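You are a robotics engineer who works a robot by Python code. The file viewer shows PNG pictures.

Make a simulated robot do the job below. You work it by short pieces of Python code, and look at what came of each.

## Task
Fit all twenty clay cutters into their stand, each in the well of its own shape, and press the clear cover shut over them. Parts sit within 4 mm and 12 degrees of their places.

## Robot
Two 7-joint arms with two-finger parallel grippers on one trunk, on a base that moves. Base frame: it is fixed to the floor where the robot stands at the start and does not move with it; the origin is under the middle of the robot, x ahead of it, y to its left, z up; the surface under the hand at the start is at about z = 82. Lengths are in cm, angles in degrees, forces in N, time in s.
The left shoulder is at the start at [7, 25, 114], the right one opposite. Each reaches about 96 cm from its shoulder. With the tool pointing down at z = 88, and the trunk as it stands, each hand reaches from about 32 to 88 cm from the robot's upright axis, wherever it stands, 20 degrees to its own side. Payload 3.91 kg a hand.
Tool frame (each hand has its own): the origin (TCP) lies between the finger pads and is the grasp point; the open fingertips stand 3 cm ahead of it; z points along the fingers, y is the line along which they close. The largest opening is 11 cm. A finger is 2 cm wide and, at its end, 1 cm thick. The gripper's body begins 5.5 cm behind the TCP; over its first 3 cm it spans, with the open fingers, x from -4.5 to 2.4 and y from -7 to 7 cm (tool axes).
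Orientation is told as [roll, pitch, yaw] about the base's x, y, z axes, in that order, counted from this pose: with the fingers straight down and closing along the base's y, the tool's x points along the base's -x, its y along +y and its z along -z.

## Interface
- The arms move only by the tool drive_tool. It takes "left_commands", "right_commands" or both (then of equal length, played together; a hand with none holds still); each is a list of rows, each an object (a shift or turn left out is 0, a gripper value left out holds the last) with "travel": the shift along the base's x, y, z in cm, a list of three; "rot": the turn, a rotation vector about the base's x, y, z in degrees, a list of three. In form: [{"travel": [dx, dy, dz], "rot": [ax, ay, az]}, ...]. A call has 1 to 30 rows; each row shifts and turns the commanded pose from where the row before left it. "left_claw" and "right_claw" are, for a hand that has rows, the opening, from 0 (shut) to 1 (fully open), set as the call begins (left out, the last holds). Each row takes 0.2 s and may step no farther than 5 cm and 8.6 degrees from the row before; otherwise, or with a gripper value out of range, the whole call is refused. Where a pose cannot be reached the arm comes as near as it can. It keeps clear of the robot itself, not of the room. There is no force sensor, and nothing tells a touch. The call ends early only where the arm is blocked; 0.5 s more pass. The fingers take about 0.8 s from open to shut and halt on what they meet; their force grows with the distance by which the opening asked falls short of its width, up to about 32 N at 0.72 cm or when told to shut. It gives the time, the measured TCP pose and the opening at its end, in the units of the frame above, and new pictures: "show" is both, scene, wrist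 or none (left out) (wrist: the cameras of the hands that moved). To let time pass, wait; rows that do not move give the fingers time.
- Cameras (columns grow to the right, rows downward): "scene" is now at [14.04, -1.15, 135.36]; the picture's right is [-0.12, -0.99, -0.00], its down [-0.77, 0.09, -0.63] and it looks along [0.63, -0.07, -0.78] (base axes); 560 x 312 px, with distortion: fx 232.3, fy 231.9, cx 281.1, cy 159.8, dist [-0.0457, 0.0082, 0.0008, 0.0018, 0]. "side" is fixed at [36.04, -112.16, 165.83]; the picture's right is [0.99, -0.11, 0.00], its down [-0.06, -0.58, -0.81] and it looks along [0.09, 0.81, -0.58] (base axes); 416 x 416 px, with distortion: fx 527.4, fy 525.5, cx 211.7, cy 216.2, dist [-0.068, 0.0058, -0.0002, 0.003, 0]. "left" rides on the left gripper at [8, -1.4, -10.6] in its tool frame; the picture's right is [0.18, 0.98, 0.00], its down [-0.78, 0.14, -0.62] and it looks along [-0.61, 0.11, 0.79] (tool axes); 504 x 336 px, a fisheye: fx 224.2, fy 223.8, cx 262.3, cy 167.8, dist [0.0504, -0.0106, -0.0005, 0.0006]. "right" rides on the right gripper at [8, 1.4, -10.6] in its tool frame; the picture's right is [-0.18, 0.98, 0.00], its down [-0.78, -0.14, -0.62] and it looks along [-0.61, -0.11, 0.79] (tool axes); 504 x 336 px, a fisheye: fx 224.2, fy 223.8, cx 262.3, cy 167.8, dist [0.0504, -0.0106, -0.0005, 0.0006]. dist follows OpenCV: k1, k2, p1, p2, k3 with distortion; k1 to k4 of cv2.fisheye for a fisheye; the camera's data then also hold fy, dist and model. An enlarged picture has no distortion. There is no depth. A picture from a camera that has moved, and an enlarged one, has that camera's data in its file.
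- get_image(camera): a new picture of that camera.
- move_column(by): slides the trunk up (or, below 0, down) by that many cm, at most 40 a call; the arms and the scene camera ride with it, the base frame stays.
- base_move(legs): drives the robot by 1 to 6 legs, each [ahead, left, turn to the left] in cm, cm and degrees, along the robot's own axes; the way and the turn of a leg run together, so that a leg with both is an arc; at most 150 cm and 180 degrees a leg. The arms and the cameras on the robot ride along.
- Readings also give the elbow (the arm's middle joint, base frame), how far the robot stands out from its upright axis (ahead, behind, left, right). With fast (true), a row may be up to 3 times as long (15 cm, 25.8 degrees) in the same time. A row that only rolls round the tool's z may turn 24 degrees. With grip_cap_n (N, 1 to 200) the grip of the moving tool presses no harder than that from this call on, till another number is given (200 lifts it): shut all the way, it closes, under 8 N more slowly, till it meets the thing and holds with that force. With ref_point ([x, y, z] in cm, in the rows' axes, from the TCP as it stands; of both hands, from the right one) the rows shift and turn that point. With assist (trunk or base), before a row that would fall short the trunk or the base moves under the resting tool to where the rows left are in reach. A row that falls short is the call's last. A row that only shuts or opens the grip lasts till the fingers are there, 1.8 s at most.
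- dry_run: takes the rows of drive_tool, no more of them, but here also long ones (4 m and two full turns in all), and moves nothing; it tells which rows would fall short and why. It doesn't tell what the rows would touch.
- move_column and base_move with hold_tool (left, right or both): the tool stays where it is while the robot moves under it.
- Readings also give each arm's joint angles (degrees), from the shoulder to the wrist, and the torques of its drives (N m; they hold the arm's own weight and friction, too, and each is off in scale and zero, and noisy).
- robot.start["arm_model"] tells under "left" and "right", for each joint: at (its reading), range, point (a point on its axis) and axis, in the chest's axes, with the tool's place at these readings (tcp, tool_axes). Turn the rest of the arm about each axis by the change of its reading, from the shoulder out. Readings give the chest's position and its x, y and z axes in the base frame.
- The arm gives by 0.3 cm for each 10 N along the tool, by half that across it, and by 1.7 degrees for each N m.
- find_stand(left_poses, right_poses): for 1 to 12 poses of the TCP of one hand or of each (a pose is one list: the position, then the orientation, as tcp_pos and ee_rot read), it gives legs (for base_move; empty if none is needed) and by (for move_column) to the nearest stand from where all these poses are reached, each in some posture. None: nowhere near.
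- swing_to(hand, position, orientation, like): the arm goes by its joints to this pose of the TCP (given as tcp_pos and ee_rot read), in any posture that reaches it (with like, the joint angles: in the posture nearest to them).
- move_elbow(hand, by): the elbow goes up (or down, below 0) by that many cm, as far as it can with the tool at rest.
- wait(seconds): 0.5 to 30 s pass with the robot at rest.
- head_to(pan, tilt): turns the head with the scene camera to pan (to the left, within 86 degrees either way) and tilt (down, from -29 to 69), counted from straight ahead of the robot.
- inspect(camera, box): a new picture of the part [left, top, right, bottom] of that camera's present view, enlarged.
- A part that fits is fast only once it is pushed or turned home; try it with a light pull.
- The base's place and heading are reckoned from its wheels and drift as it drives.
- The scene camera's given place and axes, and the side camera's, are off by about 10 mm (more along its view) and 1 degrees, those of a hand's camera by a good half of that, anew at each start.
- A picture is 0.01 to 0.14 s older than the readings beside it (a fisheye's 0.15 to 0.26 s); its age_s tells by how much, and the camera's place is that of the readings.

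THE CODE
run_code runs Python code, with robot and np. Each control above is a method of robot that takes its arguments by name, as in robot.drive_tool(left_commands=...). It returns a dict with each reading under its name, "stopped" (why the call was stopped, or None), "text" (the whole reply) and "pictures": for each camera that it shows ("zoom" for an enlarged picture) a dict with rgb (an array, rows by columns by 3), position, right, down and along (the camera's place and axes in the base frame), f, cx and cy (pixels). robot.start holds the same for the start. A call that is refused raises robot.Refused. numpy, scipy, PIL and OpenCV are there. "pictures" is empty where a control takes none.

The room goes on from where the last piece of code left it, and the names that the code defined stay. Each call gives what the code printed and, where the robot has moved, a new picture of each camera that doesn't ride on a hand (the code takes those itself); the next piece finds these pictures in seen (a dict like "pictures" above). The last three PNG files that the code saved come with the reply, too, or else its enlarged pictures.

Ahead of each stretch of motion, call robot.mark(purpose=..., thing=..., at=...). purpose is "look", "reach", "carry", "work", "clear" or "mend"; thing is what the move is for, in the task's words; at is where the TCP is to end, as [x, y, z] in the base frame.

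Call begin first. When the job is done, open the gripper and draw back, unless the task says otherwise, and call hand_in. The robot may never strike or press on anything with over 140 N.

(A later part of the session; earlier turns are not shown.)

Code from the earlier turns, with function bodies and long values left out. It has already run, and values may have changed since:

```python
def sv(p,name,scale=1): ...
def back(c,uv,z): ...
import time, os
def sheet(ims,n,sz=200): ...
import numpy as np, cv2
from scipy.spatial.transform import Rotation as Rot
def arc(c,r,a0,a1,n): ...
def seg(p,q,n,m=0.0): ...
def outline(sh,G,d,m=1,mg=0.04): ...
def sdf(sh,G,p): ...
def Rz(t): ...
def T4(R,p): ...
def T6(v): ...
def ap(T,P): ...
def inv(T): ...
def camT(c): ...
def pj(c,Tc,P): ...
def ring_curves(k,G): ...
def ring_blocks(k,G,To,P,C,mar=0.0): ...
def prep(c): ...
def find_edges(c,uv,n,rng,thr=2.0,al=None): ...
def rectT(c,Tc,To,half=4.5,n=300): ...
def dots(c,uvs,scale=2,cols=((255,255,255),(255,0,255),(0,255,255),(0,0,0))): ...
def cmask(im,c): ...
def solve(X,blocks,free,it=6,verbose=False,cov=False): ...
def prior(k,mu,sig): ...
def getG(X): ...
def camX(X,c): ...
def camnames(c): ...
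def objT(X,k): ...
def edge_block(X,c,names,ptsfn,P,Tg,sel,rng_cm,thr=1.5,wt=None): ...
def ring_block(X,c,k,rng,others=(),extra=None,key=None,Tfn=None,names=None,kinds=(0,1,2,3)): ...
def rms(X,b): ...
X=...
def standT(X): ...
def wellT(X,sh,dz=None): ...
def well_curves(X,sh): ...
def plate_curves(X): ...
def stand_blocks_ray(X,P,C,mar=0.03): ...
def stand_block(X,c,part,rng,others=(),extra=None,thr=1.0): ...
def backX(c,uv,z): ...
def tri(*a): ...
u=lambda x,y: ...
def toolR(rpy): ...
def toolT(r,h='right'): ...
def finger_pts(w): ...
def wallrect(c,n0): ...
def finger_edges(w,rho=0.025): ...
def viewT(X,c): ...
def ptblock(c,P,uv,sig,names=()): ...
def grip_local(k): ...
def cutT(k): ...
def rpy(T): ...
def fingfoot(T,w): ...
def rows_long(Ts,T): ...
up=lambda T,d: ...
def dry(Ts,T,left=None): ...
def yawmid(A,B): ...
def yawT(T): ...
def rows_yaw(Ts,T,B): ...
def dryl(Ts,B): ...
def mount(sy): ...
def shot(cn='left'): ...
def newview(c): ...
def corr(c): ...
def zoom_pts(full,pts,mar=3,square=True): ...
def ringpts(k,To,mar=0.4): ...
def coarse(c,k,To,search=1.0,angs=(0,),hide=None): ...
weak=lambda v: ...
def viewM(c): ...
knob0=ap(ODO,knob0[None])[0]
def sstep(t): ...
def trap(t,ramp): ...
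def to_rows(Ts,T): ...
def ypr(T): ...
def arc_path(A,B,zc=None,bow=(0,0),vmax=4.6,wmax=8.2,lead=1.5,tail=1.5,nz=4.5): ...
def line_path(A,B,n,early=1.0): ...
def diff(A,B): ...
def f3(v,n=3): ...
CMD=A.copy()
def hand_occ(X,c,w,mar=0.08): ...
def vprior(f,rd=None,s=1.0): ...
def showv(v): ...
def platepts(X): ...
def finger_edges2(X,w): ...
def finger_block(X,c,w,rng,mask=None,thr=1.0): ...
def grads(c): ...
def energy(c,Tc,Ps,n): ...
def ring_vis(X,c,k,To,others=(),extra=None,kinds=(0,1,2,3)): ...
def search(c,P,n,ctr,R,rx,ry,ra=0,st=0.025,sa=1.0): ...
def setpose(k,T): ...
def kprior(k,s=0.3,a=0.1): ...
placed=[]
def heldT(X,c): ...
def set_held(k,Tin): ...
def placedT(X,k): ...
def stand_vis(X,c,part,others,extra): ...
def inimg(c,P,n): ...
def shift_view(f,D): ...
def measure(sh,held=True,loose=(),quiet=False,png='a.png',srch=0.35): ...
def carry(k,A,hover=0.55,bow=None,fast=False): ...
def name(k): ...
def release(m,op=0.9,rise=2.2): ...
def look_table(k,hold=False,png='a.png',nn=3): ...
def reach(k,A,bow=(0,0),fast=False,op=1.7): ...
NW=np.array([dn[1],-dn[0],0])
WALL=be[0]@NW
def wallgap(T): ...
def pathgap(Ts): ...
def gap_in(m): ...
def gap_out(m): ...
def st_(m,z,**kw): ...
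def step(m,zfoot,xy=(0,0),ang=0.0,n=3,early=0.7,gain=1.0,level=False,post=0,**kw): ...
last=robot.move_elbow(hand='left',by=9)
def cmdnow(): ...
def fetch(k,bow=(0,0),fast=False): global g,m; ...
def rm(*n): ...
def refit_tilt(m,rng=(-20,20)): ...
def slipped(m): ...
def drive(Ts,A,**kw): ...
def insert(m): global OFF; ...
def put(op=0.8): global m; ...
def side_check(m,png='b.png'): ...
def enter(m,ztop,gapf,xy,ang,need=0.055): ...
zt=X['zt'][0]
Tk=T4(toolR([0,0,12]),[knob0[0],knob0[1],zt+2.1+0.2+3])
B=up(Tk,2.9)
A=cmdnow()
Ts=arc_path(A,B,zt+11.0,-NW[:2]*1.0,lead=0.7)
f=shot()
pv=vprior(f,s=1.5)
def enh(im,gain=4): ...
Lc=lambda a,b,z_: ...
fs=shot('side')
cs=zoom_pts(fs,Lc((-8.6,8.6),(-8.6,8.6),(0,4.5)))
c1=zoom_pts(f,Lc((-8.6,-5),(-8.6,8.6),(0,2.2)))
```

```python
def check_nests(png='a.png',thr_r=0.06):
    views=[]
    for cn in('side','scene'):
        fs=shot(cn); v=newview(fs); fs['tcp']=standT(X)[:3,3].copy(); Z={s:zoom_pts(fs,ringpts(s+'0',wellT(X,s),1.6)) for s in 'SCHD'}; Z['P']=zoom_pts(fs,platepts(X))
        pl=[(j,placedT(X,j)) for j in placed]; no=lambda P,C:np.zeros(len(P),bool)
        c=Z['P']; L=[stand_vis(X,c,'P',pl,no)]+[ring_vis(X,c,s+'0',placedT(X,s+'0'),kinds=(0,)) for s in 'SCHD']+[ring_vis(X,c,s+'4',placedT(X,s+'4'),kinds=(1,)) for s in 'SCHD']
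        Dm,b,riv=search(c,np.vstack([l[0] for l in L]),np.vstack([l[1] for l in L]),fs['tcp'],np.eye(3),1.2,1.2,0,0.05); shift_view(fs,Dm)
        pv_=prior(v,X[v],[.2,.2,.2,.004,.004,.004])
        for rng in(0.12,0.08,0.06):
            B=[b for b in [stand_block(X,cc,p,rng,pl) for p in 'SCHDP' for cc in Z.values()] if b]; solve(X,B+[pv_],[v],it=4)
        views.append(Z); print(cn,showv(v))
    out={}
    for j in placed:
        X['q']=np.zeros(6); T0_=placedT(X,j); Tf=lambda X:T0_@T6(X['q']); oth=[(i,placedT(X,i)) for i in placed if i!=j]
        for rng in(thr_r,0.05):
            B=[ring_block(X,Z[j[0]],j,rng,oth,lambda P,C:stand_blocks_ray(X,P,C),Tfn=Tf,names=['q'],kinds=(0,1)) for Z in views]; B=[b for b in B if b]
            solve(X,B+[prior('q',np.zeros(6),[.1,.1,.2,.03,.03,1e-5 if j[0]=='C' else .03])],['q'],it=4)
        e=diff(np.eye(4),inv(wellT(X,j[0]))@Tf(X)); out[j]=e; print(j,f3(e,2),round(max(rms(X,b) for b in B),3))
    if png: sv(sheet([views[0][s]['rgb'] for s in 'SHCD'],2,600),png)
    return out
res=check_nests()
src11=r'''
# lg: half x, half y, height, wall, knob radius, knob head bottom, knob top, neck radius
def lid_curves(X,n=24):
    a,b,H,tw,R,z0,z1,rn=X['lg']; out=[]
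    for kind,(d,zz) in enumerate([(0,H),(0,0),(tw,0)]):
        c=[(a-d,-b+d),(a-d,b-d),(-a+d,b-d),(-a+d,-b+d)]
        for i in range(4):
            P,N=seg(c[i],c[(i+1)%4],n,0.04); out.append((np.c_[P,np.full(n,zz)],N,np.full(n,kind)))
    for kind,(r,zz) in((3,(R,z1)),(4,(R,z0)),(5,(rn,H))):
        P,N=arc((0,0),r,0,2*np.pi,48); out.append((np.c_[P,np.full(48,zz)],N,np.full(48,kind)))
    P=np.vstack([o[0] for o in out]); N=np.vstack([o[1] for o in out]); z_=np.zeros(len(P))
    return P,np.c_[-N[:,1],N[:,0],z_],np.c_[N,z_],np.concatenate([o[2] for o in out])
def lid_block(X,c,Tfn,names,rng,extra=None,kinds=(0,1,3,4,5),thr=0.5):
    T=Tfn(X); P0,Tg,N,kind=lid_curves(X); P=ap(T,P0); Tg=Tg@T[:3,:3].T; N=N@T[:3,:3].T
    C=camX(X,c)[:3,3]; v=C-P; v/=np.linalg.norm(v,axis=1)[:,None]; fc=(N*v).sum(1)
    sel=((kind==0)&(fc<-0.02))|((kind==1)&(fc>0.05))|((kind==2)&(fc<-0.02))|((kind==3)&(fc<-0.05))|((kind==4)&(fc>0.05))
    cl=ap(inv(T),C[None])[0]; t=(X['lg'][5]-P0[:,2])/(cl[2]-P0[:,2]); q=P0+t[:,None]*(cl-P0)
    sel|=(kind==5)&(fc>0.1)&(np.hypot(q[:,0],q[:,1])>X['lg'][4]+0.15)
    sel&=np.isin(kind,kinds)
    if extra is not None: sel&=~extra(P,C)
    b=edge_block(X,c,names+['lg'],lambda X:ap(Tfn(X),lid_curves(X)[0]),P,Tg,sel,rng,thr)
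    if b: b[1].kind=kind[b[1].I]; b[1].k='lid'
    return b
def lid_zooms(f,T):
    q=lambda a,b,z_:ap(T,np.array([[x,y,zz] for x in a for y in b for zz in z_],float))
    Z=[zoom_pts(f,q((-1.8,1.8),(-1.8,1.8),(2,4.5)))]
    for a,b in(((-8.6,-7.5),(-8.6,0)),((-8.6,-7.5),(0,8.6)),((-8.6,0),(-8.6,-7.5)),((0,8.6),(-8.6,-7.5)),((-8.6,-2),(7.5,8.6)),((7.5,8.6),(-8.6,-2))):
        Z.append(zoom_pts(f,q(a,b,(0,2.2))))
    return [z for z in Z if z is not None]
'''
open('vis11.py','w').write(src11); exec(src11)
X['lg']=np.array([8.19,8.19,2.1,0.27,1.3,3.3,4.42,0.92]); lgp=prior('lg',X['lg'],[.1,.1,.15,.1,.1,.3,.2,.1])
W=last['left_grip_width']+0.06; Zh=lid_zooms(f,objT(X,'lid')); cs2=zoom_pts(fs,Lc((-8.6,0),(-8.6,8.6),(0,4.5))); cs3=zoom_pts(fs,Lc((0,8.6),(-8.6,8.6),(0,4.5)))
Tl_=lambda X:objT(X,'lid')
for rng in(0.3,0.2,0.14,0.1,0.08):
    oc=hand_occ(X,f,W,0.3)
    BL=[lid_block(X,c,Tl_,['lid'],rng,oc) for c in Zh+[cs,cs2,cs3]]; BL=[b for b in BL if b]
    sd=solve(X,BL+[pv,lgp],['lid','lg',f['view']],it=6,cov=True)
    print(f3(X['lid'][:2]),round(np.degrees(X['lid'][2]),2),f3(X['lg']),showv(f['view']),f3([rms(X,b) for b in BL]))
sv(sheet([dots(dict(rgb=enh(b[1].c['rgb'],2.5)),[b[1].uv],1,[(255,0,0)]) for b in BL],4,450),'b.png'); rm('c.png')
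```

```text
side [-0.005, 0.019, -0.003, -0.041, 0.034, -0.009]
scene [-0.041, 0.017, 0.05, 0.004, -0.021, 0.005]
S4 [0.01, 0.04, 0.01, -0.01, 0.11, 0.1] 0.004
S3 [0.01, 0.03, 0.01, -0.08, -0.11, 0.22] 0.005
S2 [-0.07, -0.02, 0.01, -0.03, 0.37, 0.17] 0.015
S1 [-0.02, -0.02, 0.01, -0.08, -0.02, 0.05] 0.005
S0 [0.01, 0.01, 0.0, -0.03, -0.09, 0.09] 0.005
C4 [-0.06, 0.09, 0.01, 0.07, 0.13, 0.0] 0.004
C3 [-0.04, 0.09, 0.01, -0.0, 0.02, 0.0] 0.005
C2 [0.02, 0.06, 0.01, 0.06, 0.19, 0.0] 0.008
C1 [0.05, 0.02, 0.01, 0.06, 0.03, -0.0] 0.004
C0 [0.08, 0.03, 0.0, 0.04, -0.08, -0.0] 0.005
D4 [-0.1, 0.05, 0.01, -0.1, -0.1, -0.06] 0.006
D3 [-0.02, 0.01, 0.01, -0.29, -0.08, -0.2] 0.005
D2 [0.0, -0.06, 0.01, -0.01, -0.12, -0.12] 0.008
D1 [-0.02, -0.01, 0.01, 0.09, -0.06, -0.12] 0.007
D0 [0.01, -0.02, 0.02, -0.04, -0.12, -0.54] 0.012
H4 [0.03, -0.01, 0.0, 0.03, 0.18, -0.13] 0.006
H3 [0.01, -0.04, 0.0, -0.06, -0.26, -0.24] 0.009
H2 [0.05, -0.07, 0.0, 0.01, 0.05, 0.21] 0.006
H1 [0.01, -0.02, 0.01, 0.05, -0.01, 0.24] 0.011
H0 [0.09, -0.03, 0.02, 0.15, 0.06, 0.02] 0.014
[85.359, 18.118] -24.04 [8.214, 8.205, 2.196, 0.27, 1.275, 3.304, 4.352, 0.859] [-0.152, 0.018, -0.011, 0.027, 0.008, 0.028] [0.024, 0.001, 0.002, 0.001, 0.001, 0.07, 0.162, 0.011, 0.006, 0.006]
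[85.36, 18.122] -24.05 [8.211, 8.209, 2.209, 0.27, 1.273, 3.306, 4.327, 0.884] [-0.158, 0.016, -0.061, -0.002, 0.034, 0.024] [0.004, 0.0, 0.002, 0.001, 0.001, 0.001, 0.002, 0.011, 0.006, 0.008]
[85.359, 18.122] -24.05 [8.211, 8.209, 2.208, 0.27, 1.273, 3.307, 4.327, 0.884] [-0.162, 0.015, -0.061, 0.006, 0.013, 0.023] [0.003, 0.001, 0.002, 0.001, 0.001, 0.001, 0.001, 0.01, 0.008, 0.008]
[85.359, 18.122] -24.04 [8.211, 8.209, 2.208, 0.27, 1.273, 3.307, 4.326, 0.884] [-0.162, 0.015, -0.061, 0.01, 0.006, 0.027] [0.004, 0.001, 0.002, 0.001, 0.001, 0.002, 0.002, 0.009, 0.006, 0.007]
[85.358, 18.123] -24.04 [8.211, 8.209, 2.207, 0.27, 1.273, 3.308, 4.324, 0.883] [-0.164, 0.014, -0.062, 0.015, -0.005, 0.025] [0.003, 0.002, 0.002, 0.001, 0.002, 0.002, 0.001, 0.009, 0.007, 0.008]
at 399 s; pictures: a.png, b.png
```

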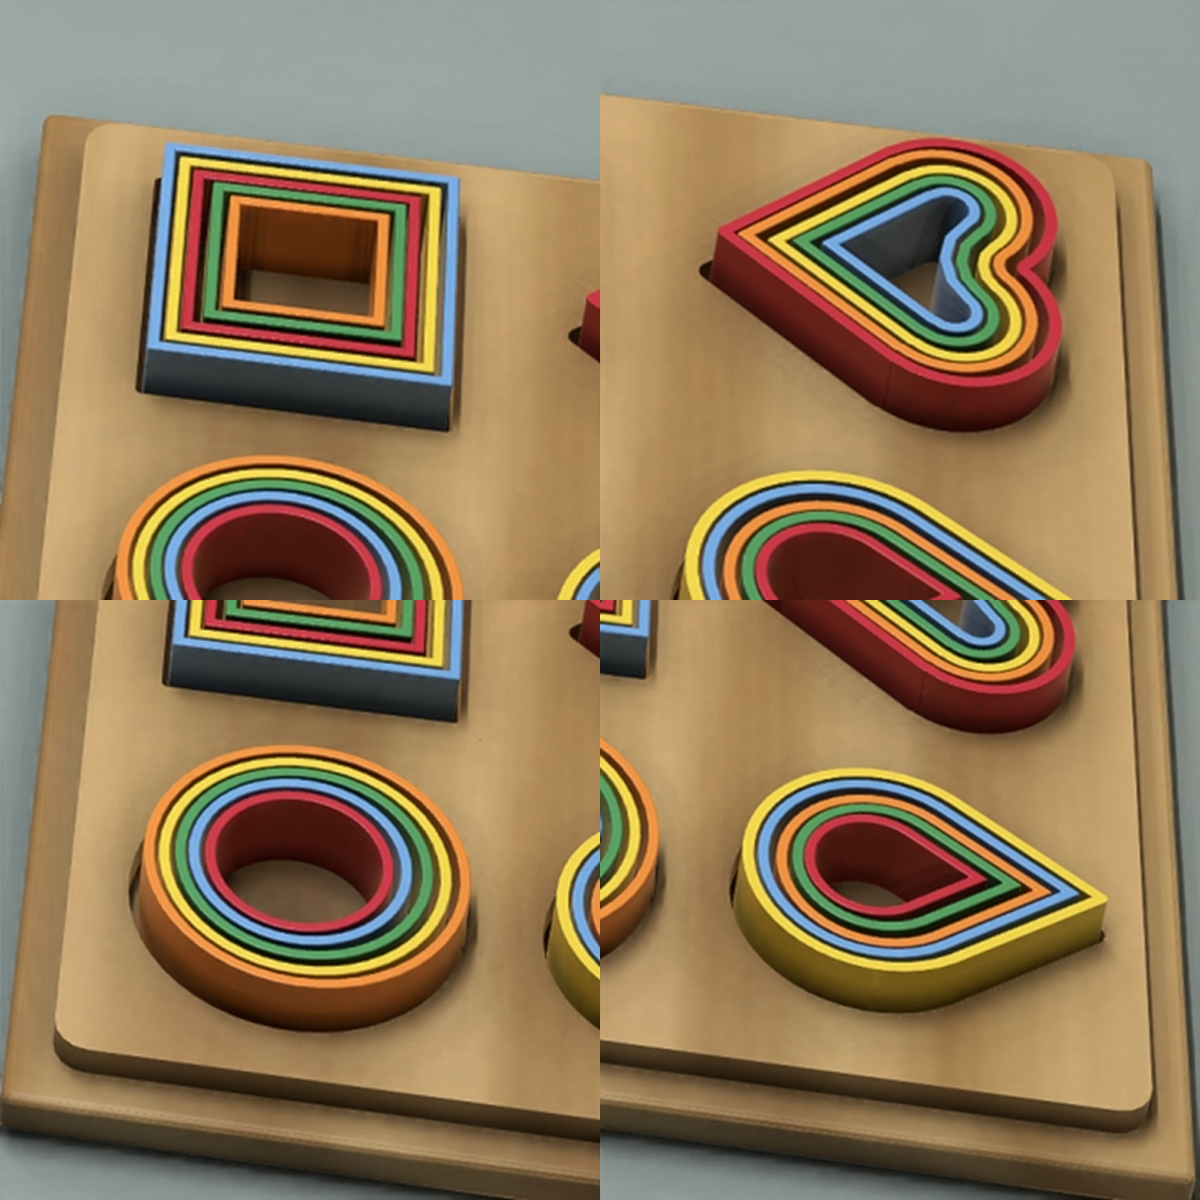

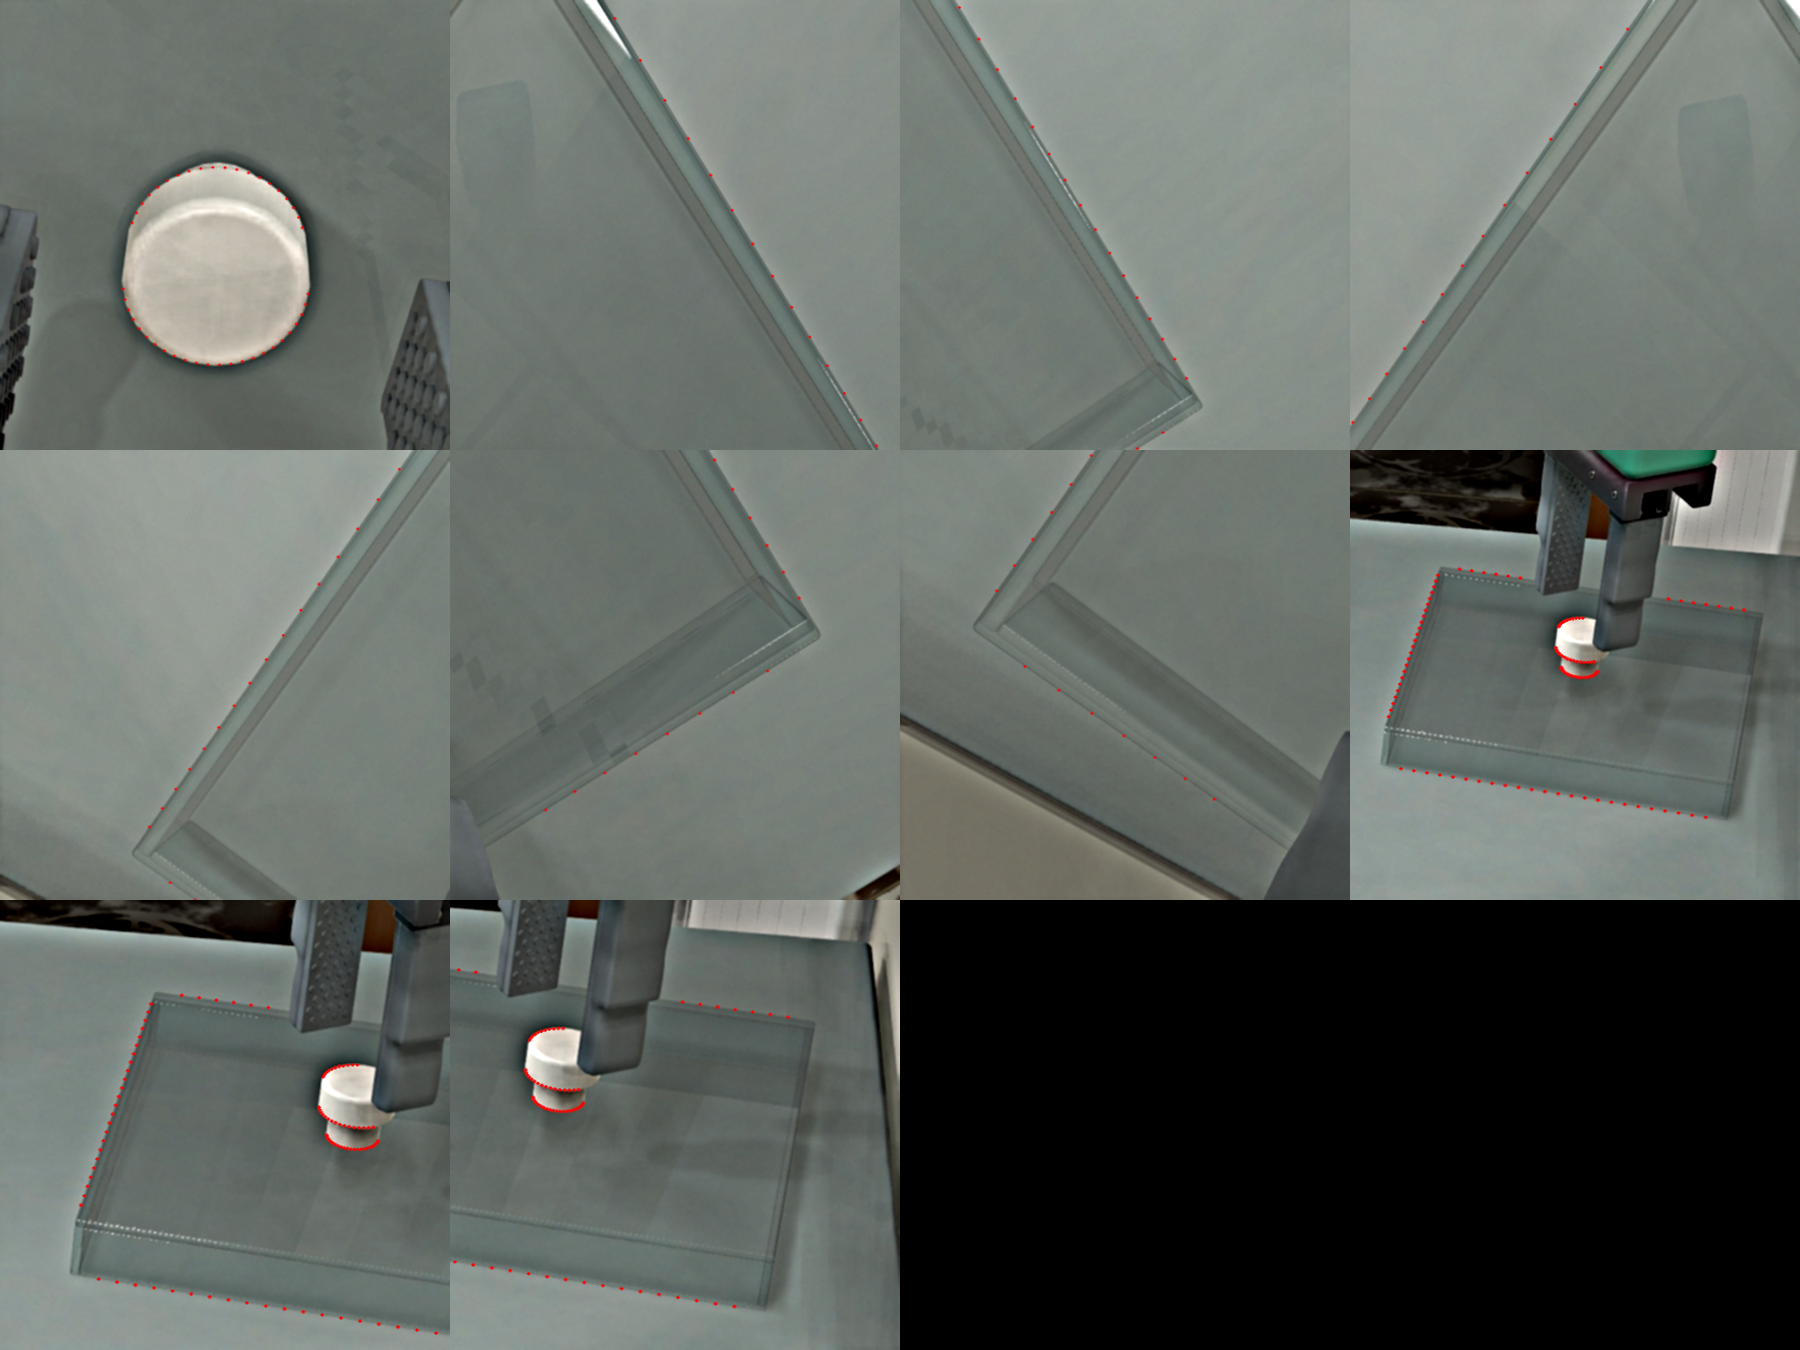

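```python
for rng in(0.15,0.1,0.07):
    BL2=[lid_block(X,c,Tl_,['lid'],rng,oc,kinds=(2,)) for c in Zh[1:5]]; BL2=[b for b in BL2 if b]
    solve(X,BL+BL2+[pv,lgp],['lid','lg',f['view']],it=6); print(f3(X['lg']),f3([rms(X,b) for b in BL2]))
A=viewT(X,f); Tk=T4(toolR([0,0,12]),[X['lid'][0],X['lid'][1],zt+2.2+0.22+3]); print(f3(diff(up(Tk,2.8),A)))
drive(line_path(A,Tk,5,0.7),A)
drive([],None,claw=0,pre=1,post=1,grip_cap_n=30); print(last['left_grip_width'])
f=shot(); v=newview(f); pv=vprior(f,s=1.5); W=last['left_grip_width']+0.06; lid0=X['lid'].copy()
fs=shot('side'); cs=zoom_pts(fs,Lc((-8.6,8.6),(-8.6,8.6),(0,4.5))); cs2=zoom_pts(fs,Lc((-8.6,0),(-8.6,8.6),(0,4.5))); cs3=zoom_pts(fs,Lc((0,8.6),(-8.6,8.6),(0,4.5)))
Zh=lid_zooms(f,objT(X,'lid'))
for rng in(0.3,0.2,0.14,0.1,0.08):
    oc=hand_occ(X,f,W,0.15)
    BL=[lid_block(X,c,Tl_,['lid'],rng,oc) for c in Zh+[cs,cs2,cs3]]; BL=[b for b in BL if b]
    sd=solve(X,BL+[pv],['lid',v],it=6,cov=True)
    print(f3(X['lid']-lid0),showv(v),f3([rms(X,b) for b in BL]))
print('hand vs aim',f3(diff(Tk,viewT(X,f))),'lid centre in tool',f3((inv(viewT(X,f))@objT(X,'lid'))[:3,3]))
sv(sheet([dots(dict(rgb=enh(b[1].c['rgb'],2.5)),[b[1].uv],1,[(255,0,0)]) for b in BL],4,450),'b.png'); sv(f,'a.png',2)
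```

```text
[8.23, 8.229, 2.173, 0.277, 1.276, 3.29, 4.305, 0.869] [0.005, 0.006, 0.002, 0.003]
[8.23, 8.229, 2.173, 0.277, 1.276, 3.29, 4.305, 0.869] [0.003, 0.007, 0.003, 0.001]
[8.23, 8.229, 2.173, 0.277, 1.276, 3.29, 4.305, 0.869] [0.003, 0.007, 0.004, 0.001]
[-0.128, -0.013, -0.006, 0.082, 0.12, 0.142]
2.48
[0.01, -0.088, 0.0] [-0.121, -0.124, 0.001, -0.028, 0.192, 0.151] [0.042, 0.001, 0.003, 0.003, 0.002, 0.003, 0.011, 0.007, 0.01, 0.007]
[0.009, -0.088, 0.0] [-0.133, -0.143, -0.023, 0.17, 0.138, 0.123] [0.006, 0.001, 0.003, 0.002, 0.005, 0.001, 0.005, 0.01, 0.01, 0.008]
[0.009, -0.088, 0.0] [-0.132, -0.143, -0.023, 0.172, 0.151, 0.121] [0.005, 0.001, 0.003, 0.002, 0.004, 0.001, 0.004, 0.01, 0.011, 0.008]
[0.009, -0.089, 0.0] [-0.133, -0.144, -0.023, 0.173, 0.146, 0.121] [0.005, 0.001, 0.003, 0.002, 0.004, 0.001, 0.005, 0.009, 0.011, 0.009]
[0.009, -0.089, 0.0] [-0.133, -0.143, -0.022, 0.173, 0.146, 0.122] [0.004, 0.001, 0.003, 0.002, 0.004, 0.001, 0.005, 0.009, 0.011, 0.009]
hand vs aim [-0.061, -0.114, 0.105, 0.244, 0.07, 0.139] lid centre in tool [-0.075, -0.014, 5.525]
at 401 s; pictures: scene, side, b.png, a.png
```

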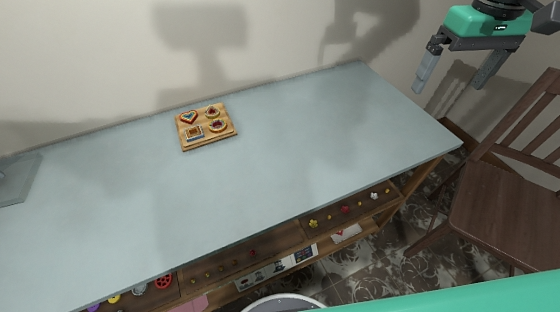

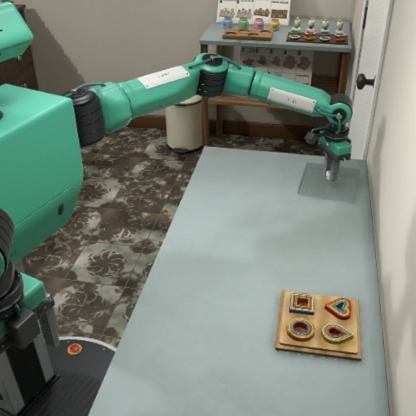

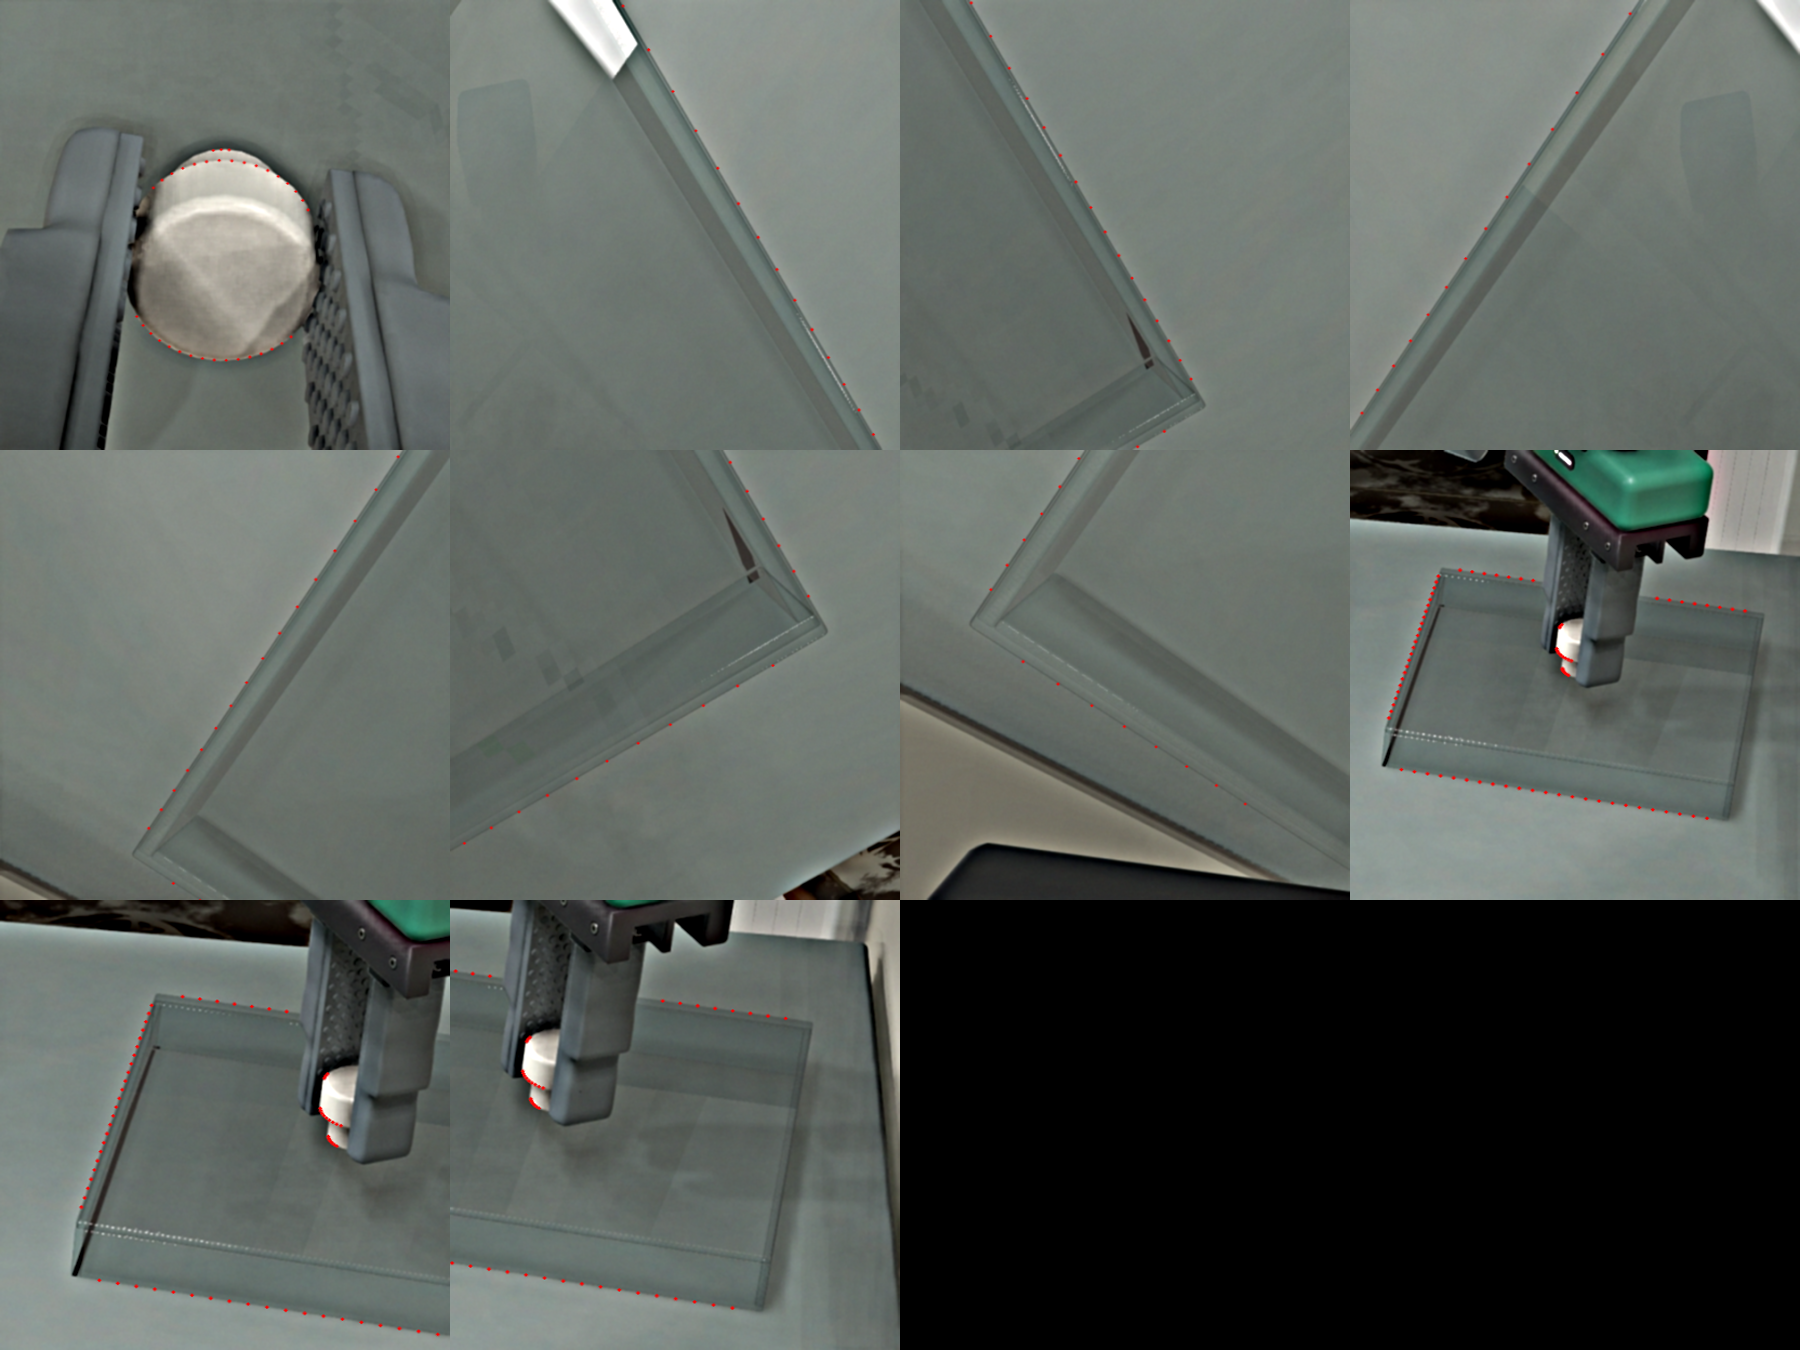

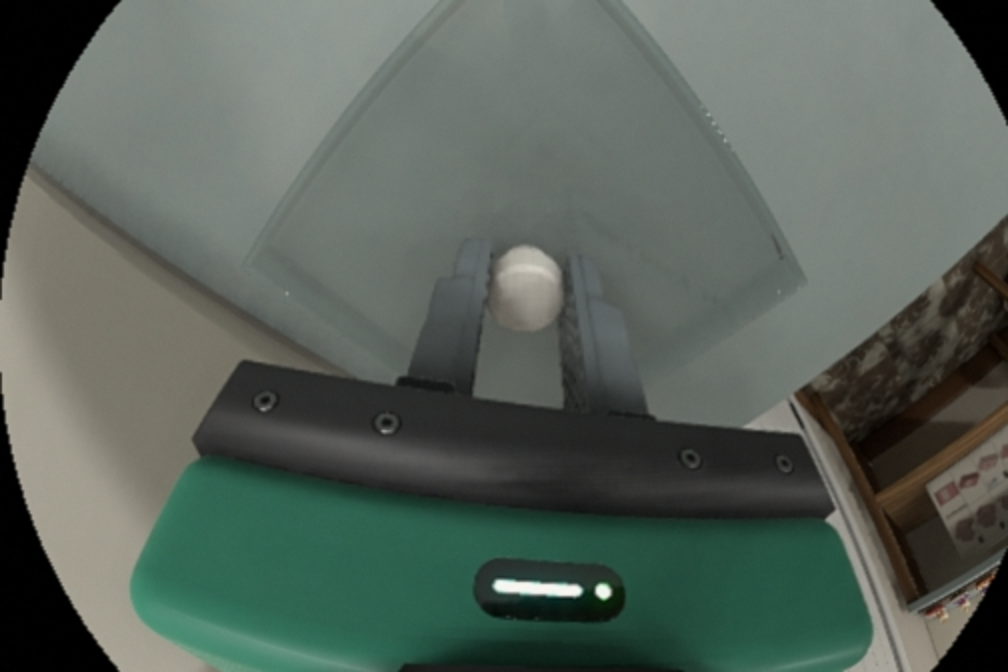

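```python
LIN=inv(viewT(X,f))@objT(X,'lid'); X['il']=np.zeros(6)
homeT=lambda X:standT(X)@T4(np.eye(3),[0,0,-X['sg'][6]])
def measure_lid(png='a.png',side=True,firm=True,held=True):
    f=shot(); v=newview(f); pv=vprior(f,s=1.5); W=last['left_grip_width']+0.06; oc=hand_occ(X,f,W,0.25)
    Tf=lambda X:viewT(X,f)@LIN@T6(X['il'])
    def koc(P,C):
        Ti=inv(Tf(X)); p=ap(Ti,P); c=ap(Ti,C[None])[0]; hit=np.zeros(len(P),bool)
        for z_ in(2.2,3.3,3.8,4.4):
            q=p+((z_-p[:,2])/(c[2]-p[:,2]))[:,None]*(c-p); hit|=np.hypot(q[:,0],q[:,1])<1.5
        return hit|oc(P,C)
    C=camX(X,f)[:3,3]; Z={}
    for s in 'SCHD':
        P=ringpts(s+'0',wellT(X,s),0)
        if (~koc(P,C)).mean()>0.25: Z[s]=zoom_pts(f,ringpts(s+'0',wellT(X,s),1.6))
    pl=lambda skip=None:[(j,placedT(X,j)) for j in placed if j!=skip]; ex=lambda P,C:koc(P,C)|stand_blocks_ray(X,P,C)
    gx=np.arange(-.35,.36,0.035); D=np.array([[a,b,z_] for a in gx for b in gx for z_ in np.arange(-.3,.31,.06)]); E=0
    for s,c in Z.items():
        L=[stand_vis(X,c,s,pl(),koc)]+[ring_vis(X,c,j,placedT(X,j),pl(j),ex,kinds=(0,1)) for j in placed if j[0]==s]
        P,n=inimg(c,np.vstack([l[0] for l in L]),np.vstack([l[1] for l in L]))
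        if len(P)>5: E=E+energy(c,camX(X,c),P[None]+D[:,None],n)*len(P)
    shift_view(f,T4(np.eye(3),D[np.argmax(E)]))
    for rng in(0.07,0.055,0.05):
        B=[stand_block(X,c,s,rng,pl(),koc) for s,c in Z.items()]+[ring_block(X,Z[j[0]],j,rng,pl(j),ex,Tfn=lambda X,j=j:placedT(X,j),names=['st']) for j in placed if j[0] in Z]
        B=[b for b in B if b]; solve(X,B+[pv],[v],it=4)
    Zl=lid_zooms(f,Tf(X)); oc2=hand_occ(X,f,W,0.15)
    for rng in((0.1,0.06,0.05) if firm else (0.25,0.15,0.08,0.05)):
        BL=[b for b in [lid_block(X,c,Tf,['il'],rng,oc2,kinds=(0,3,4)) for c in Zl] if b]
        solve(X,BL+[prior('il',np.zeros(6),[.03,.03,.01,.004,.004,.01] if firm else [.1,.1,.2,.03,.03,.03])],['il'],it=5)
    H=Tf(X); e=diff(np.eye(4),inv(homeT(X))@H)
    a=X['lg'][0]-X['lg'][3]; Pp=ap(inv(H)@standT(X),plate_curves(X)[0][:176]); gap=a-np.abs(Pp[:,:2]).max()
    print('  view',showv(v),'nest rms',round(np.median([rms(X,b) for b in B]),3),'lid rms',f3([rms(X,b) for b in BL]),'\n  slip',f3(np.r_[X['il'][:3],np.degrees(X['il'][3:])],2),'lid vs home',f3(e),'gap',round(gap,3),'vs cmd',f3(diff(CMD,viewT(X,f)),2))
    if png: sv(sheet([dots(b[1].c,[b[1].uv],1,[(255,0,0)]) for b in BL]+[dots(c,[b[1].uv for b in B if b[1].c is c],1) for c in Z.values()],4,450),png)
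    return dict(f=f,T=viewT(X,f),H=H,e=e,gap=gap)
def side_lid(H,png='b.png',cams_=('side',),oc=None):
    X['sl']=np.zeros(6); Tf=lambda X:H@T6(X['sl']); BL=[]; ims=[]; CC=[]
    for cn in cams_:
        fs=shot(cn); v=newview(fs); fs['tcp']=standT(X)[:3,3].copy(); q=lambda a,b:ap(H,np.array([[x,y,zz] for x in a for y in b for zz in(-1.5,4.4)],float))
        Z=[zoom_pts(fs,q((-8.8,8.8),(-8.8,8.8))),zoom_pts(fs,q((-8.8,0),(-8.8,2))),zoom_pts(fs,q((0,8.8),(-8.8,2)))]; CC+=Z
        pl=lambda skip=None:[(j,placedT(X,j)) for j in placed if j!=skip]; ex=lambda P,C:(oc(P,C) if oc else False)|stand_blocks_ray(X,P,C)
        c=Z[0]; L=[ring_vis(X,c,s+'0',placedT(X,s+'0'),extra=oc,kinds=(0,)) for s in 'SCHD']+[ring_vis(X,c,s+'4',placedT(X,s+'4'),extra=oc,kinds=(1,)) for s in 'SCHD']
        Dm,b,riv=search(c,np.vstack([l[0] for l in L]),np.vstack([l[1] for l in L]),fs['tcp'],np.eye(3),0.8,0.8,0,0.04); shift_view(fs,Dm)
        pv_=prior(v,X[v],[.2,.2,.2,.002,.002,.002])
        for rng in(0.07,0.05):
            B=[ring_block(X,cc,j,rng,pl(j),ex,Tfn=lambda X,j=j:placedT(X,j),names=['st']) for j in placed for cc in Z]; B=[b for b in B if b]; solve(X,B+[pv_],[v],it=3)
        print('  ',cn,showv(v),round(np.median([rms(X,b) for b in B]),3))
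    for rng in(0.15,0.1,0.07):
        BL=[b for b in [lid_block(X,c,Tf,['sl'],rng,oc) for c in CC] if b]; sd=solve(X,BL+[prior('sl',np.zeros(6),[.1,.1,.15,.01,.01,.01])],['sl'],it=5,cov=True)
    print('   fixed cameras: lid vs home',f3(diff(np.eye(4),inv(homeT(X))@Tf(X))),'sd',f3(sd['sl'][:3]),f3([rms(X,b) for b in BL]))
    if png: sv(sheet([dots(b[1].c,[b[1].uv],1.5,[(255,0,0)]) for b in BL],3,620),png)
    return CC
Tq=homeT(X)@inv(LIN); B=up(Tq,X['sg'][6]+0.6); A=cmdnow()
Ts=arc_path(A,B,viewT(X,f)[2,3]+5.0,-NW[:2]*0.5,vmax=3.9,lead=2,tail=2.5,nz=5)
cor=np.array([[x*8.25,y*8.25,0] for x in(-1,1) for y in(-1,1)]); print(len(Ts),'cover to wall',min(WALL-(ap(T@LIN,cor)@NW).max() for T in Ts))
print([(round(np.linalg.norm((T@LIN)[:2,3]-X['st'][:2]),1),round((T@LIN)[2,3]-zt,1)) for T in Ts[-9:]])
robot.mark(purpose='carry',thing='clear cover',at=f3(Tq[:3,3],1))
drive(Ts,A,post=3); print(last['left_grip_width'])
ml=measure_lid(firm=False); CC=side_lid(ml['H'],oc=hand_occ(X,ml['f'],2.6,0.2)); sv(ml['f'],'c.png',2)
```

```text
23 cover to wall 2.508503844849912
[(np.float64(15.0), np.float64(5.0)), (np.float64(11.3), np.float64(5.0)), (np.float64(7.5), np.float64(5.0)), (np.float64(3.9), np.float64(5.0)), (np.float64(1.4), np.float64(4.7)), (np.float64(0.2), np.float64(4.0)), (np.float64(0.0), np.float64(3.2)), (np.float64(0.0), np.float64(2.5)), (np.float64(0.0), np.float64(2.2))]
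2.48
  view [-0.002, -0.15, -0.015, 0.08, 0.208, 0.052] nest rms 0.009 lid rms [0.003, 0.0, 0.002, 0.002, 0.004, 0.001, 0.002] 
  slip [-0.0, -0.0, -0.0, -0.02, 0.06, -0.01] lid vs home [-0.044, -0.079, 1.196, 0.205, 0.435, 0.341] gap 0.036 vs cmd [-0.36, -0.24, 0.26, 0.23, 0.14, 0.11]
   side [0.011, 0.014, -0.006, 0.06, 0.056, 0.007] 0.009
   fixed cameras: lid vs home [-0.123, 0.003, 1.194, 0.966, 0.778, 0.573] sd [0.01, 0.049, 0.048] [0.016, 0.005, 0.009]
at 407 s; pictures: scene, side, a.png, b.png, c.png
```

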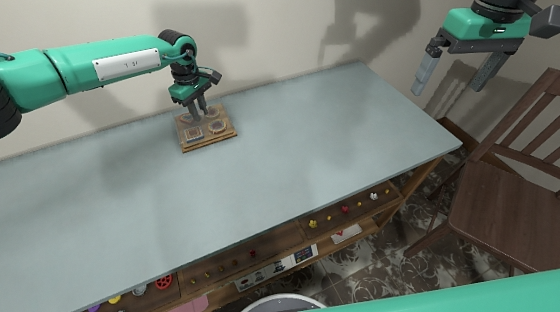

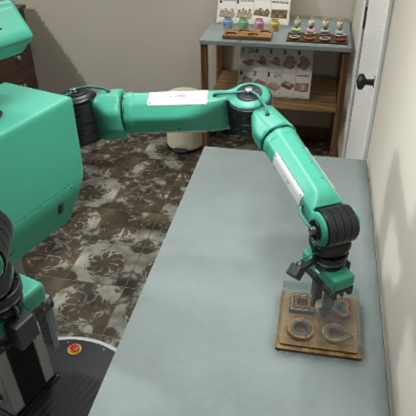

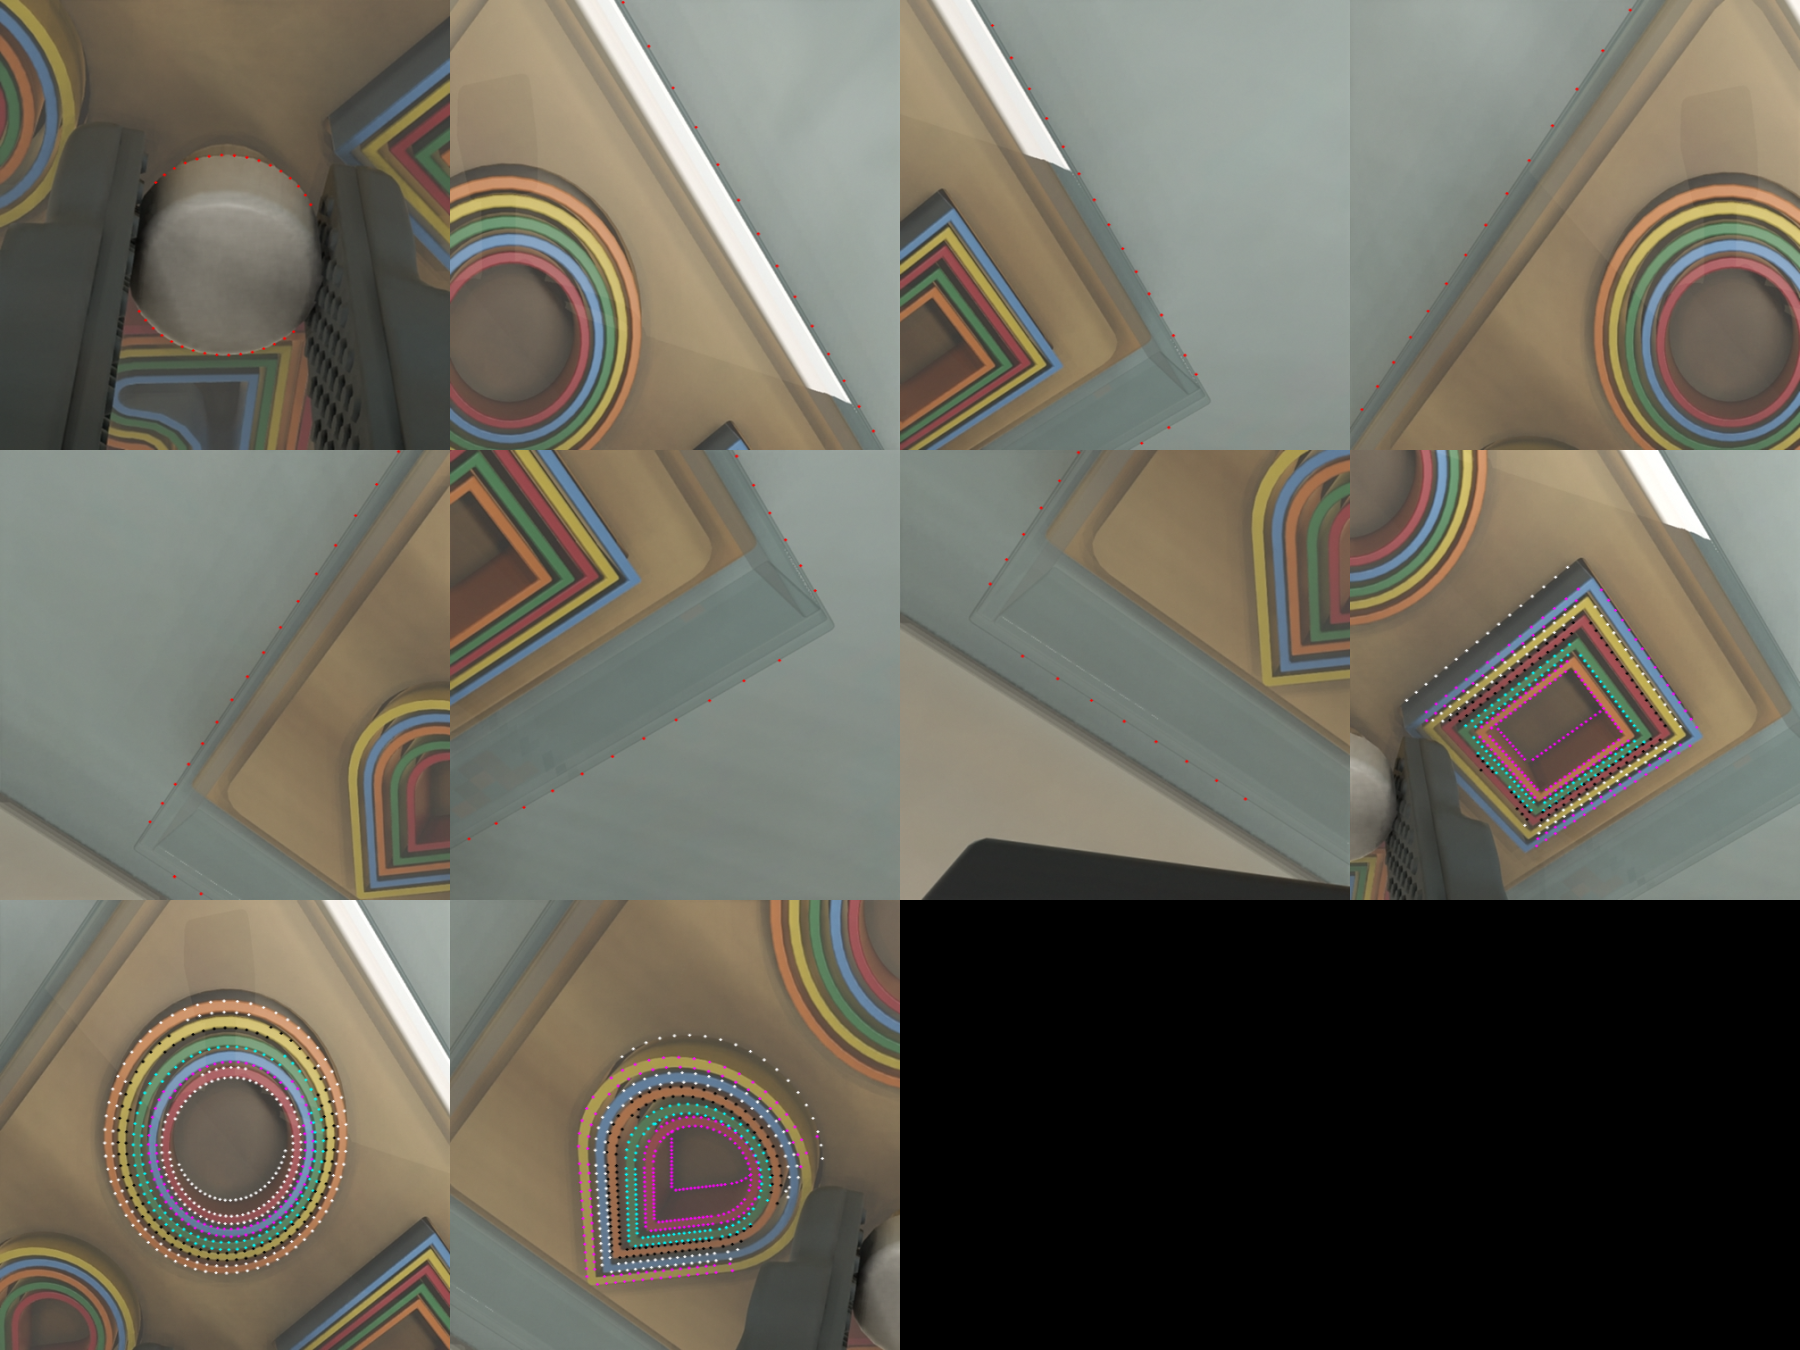

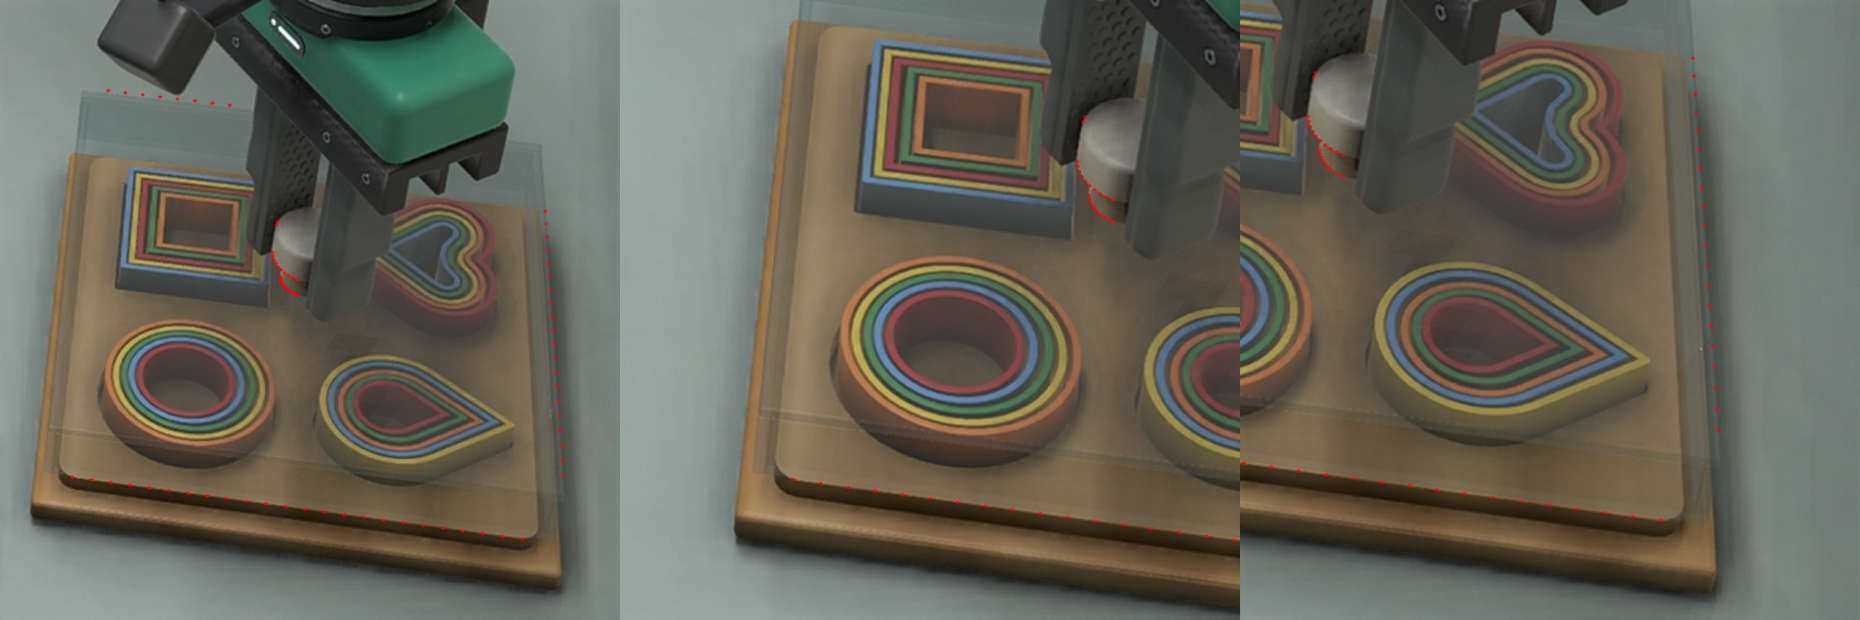

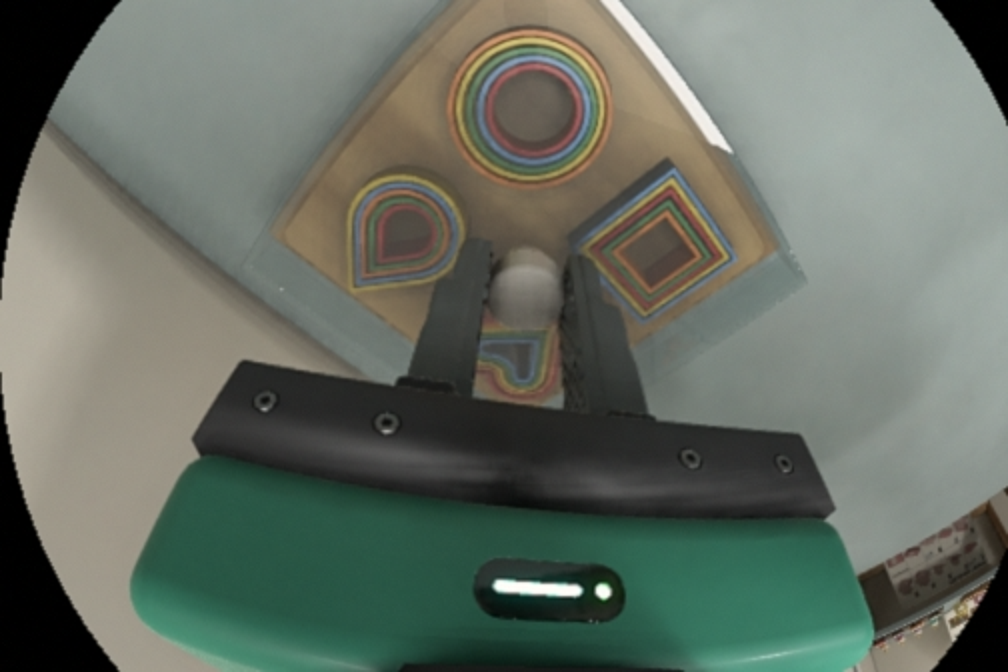

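```python
def step_lid(ml,zf,gain=0.6,gr=0.7,n=4,post=3,early=0.8,**kw):
    e=ml['e']; Wl=homeT(X); Hn=ml['H']
    R=Wl[:3,:3]@Rot.from_rotvec(-e[3:]*gr,degrees=True).as_matrix()@Wl[:3,:3].T; d=Wl[:3,:3]@np.r_[-e[:2]*gain,zf-e[2]]
    Dm=T4(R,Hn[:3,3]+d-R@Hn[:3,3]); A=ml['T']; drive(line_path(A,Dm@A,n,early),A,post=post); return measure_lid(**kw)
rm('b.png','c.png')
ml=step_lid(ml,0.586+0.24)
for i in range(3):
    if ml['gap']>0.085: break
    ml=step_lid(ml,min(max(ml['e'][2]-0.03,0.586+0.17),0.586+0.24),n=2,early=1)
print(last['left_joint torques'])
```

```text
view [-0.092, -0.036, -0.196, 0.155, 0.22, 0.009] nest rms 0.008 lid rms [0.003, 0.003, 0.002, 0.003, 0.006, 0.001, 0.004] 
  slip [-0.0, -0.0, -0.0, -0.02, 0.07, -0.01] lid vs home [0.02, 0.091, 0.876, 0.088, -0.034, -0.152] gap 0.044 vs cmd [-0.31, -0.13, 0.31, 0.21, -0.03, -0.14]
  view [-0.07, 0.007, -0.082, 0.025, 0.186, 0.067] nest rms 0.009 lid rms [0.004, 0.002, 0.002, 0.002, 0.005, 0.001, 0.004] 
  slip [-0.0, -0.0, -0.0, -0.02, 0.06, -0.01] lid vs home [0.023, 0.023, 0.861, 0.001, -0.082, -0.145] gap 0.113 vs cmd [-0.3, -0.15, 0.34, 0.16, -0.08, -0.24]
[32.45, -0.36, 11.91, -2.18, 0.35, 0.09, 0.11]
at 410 s; pictures: scene, side, a.png
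```

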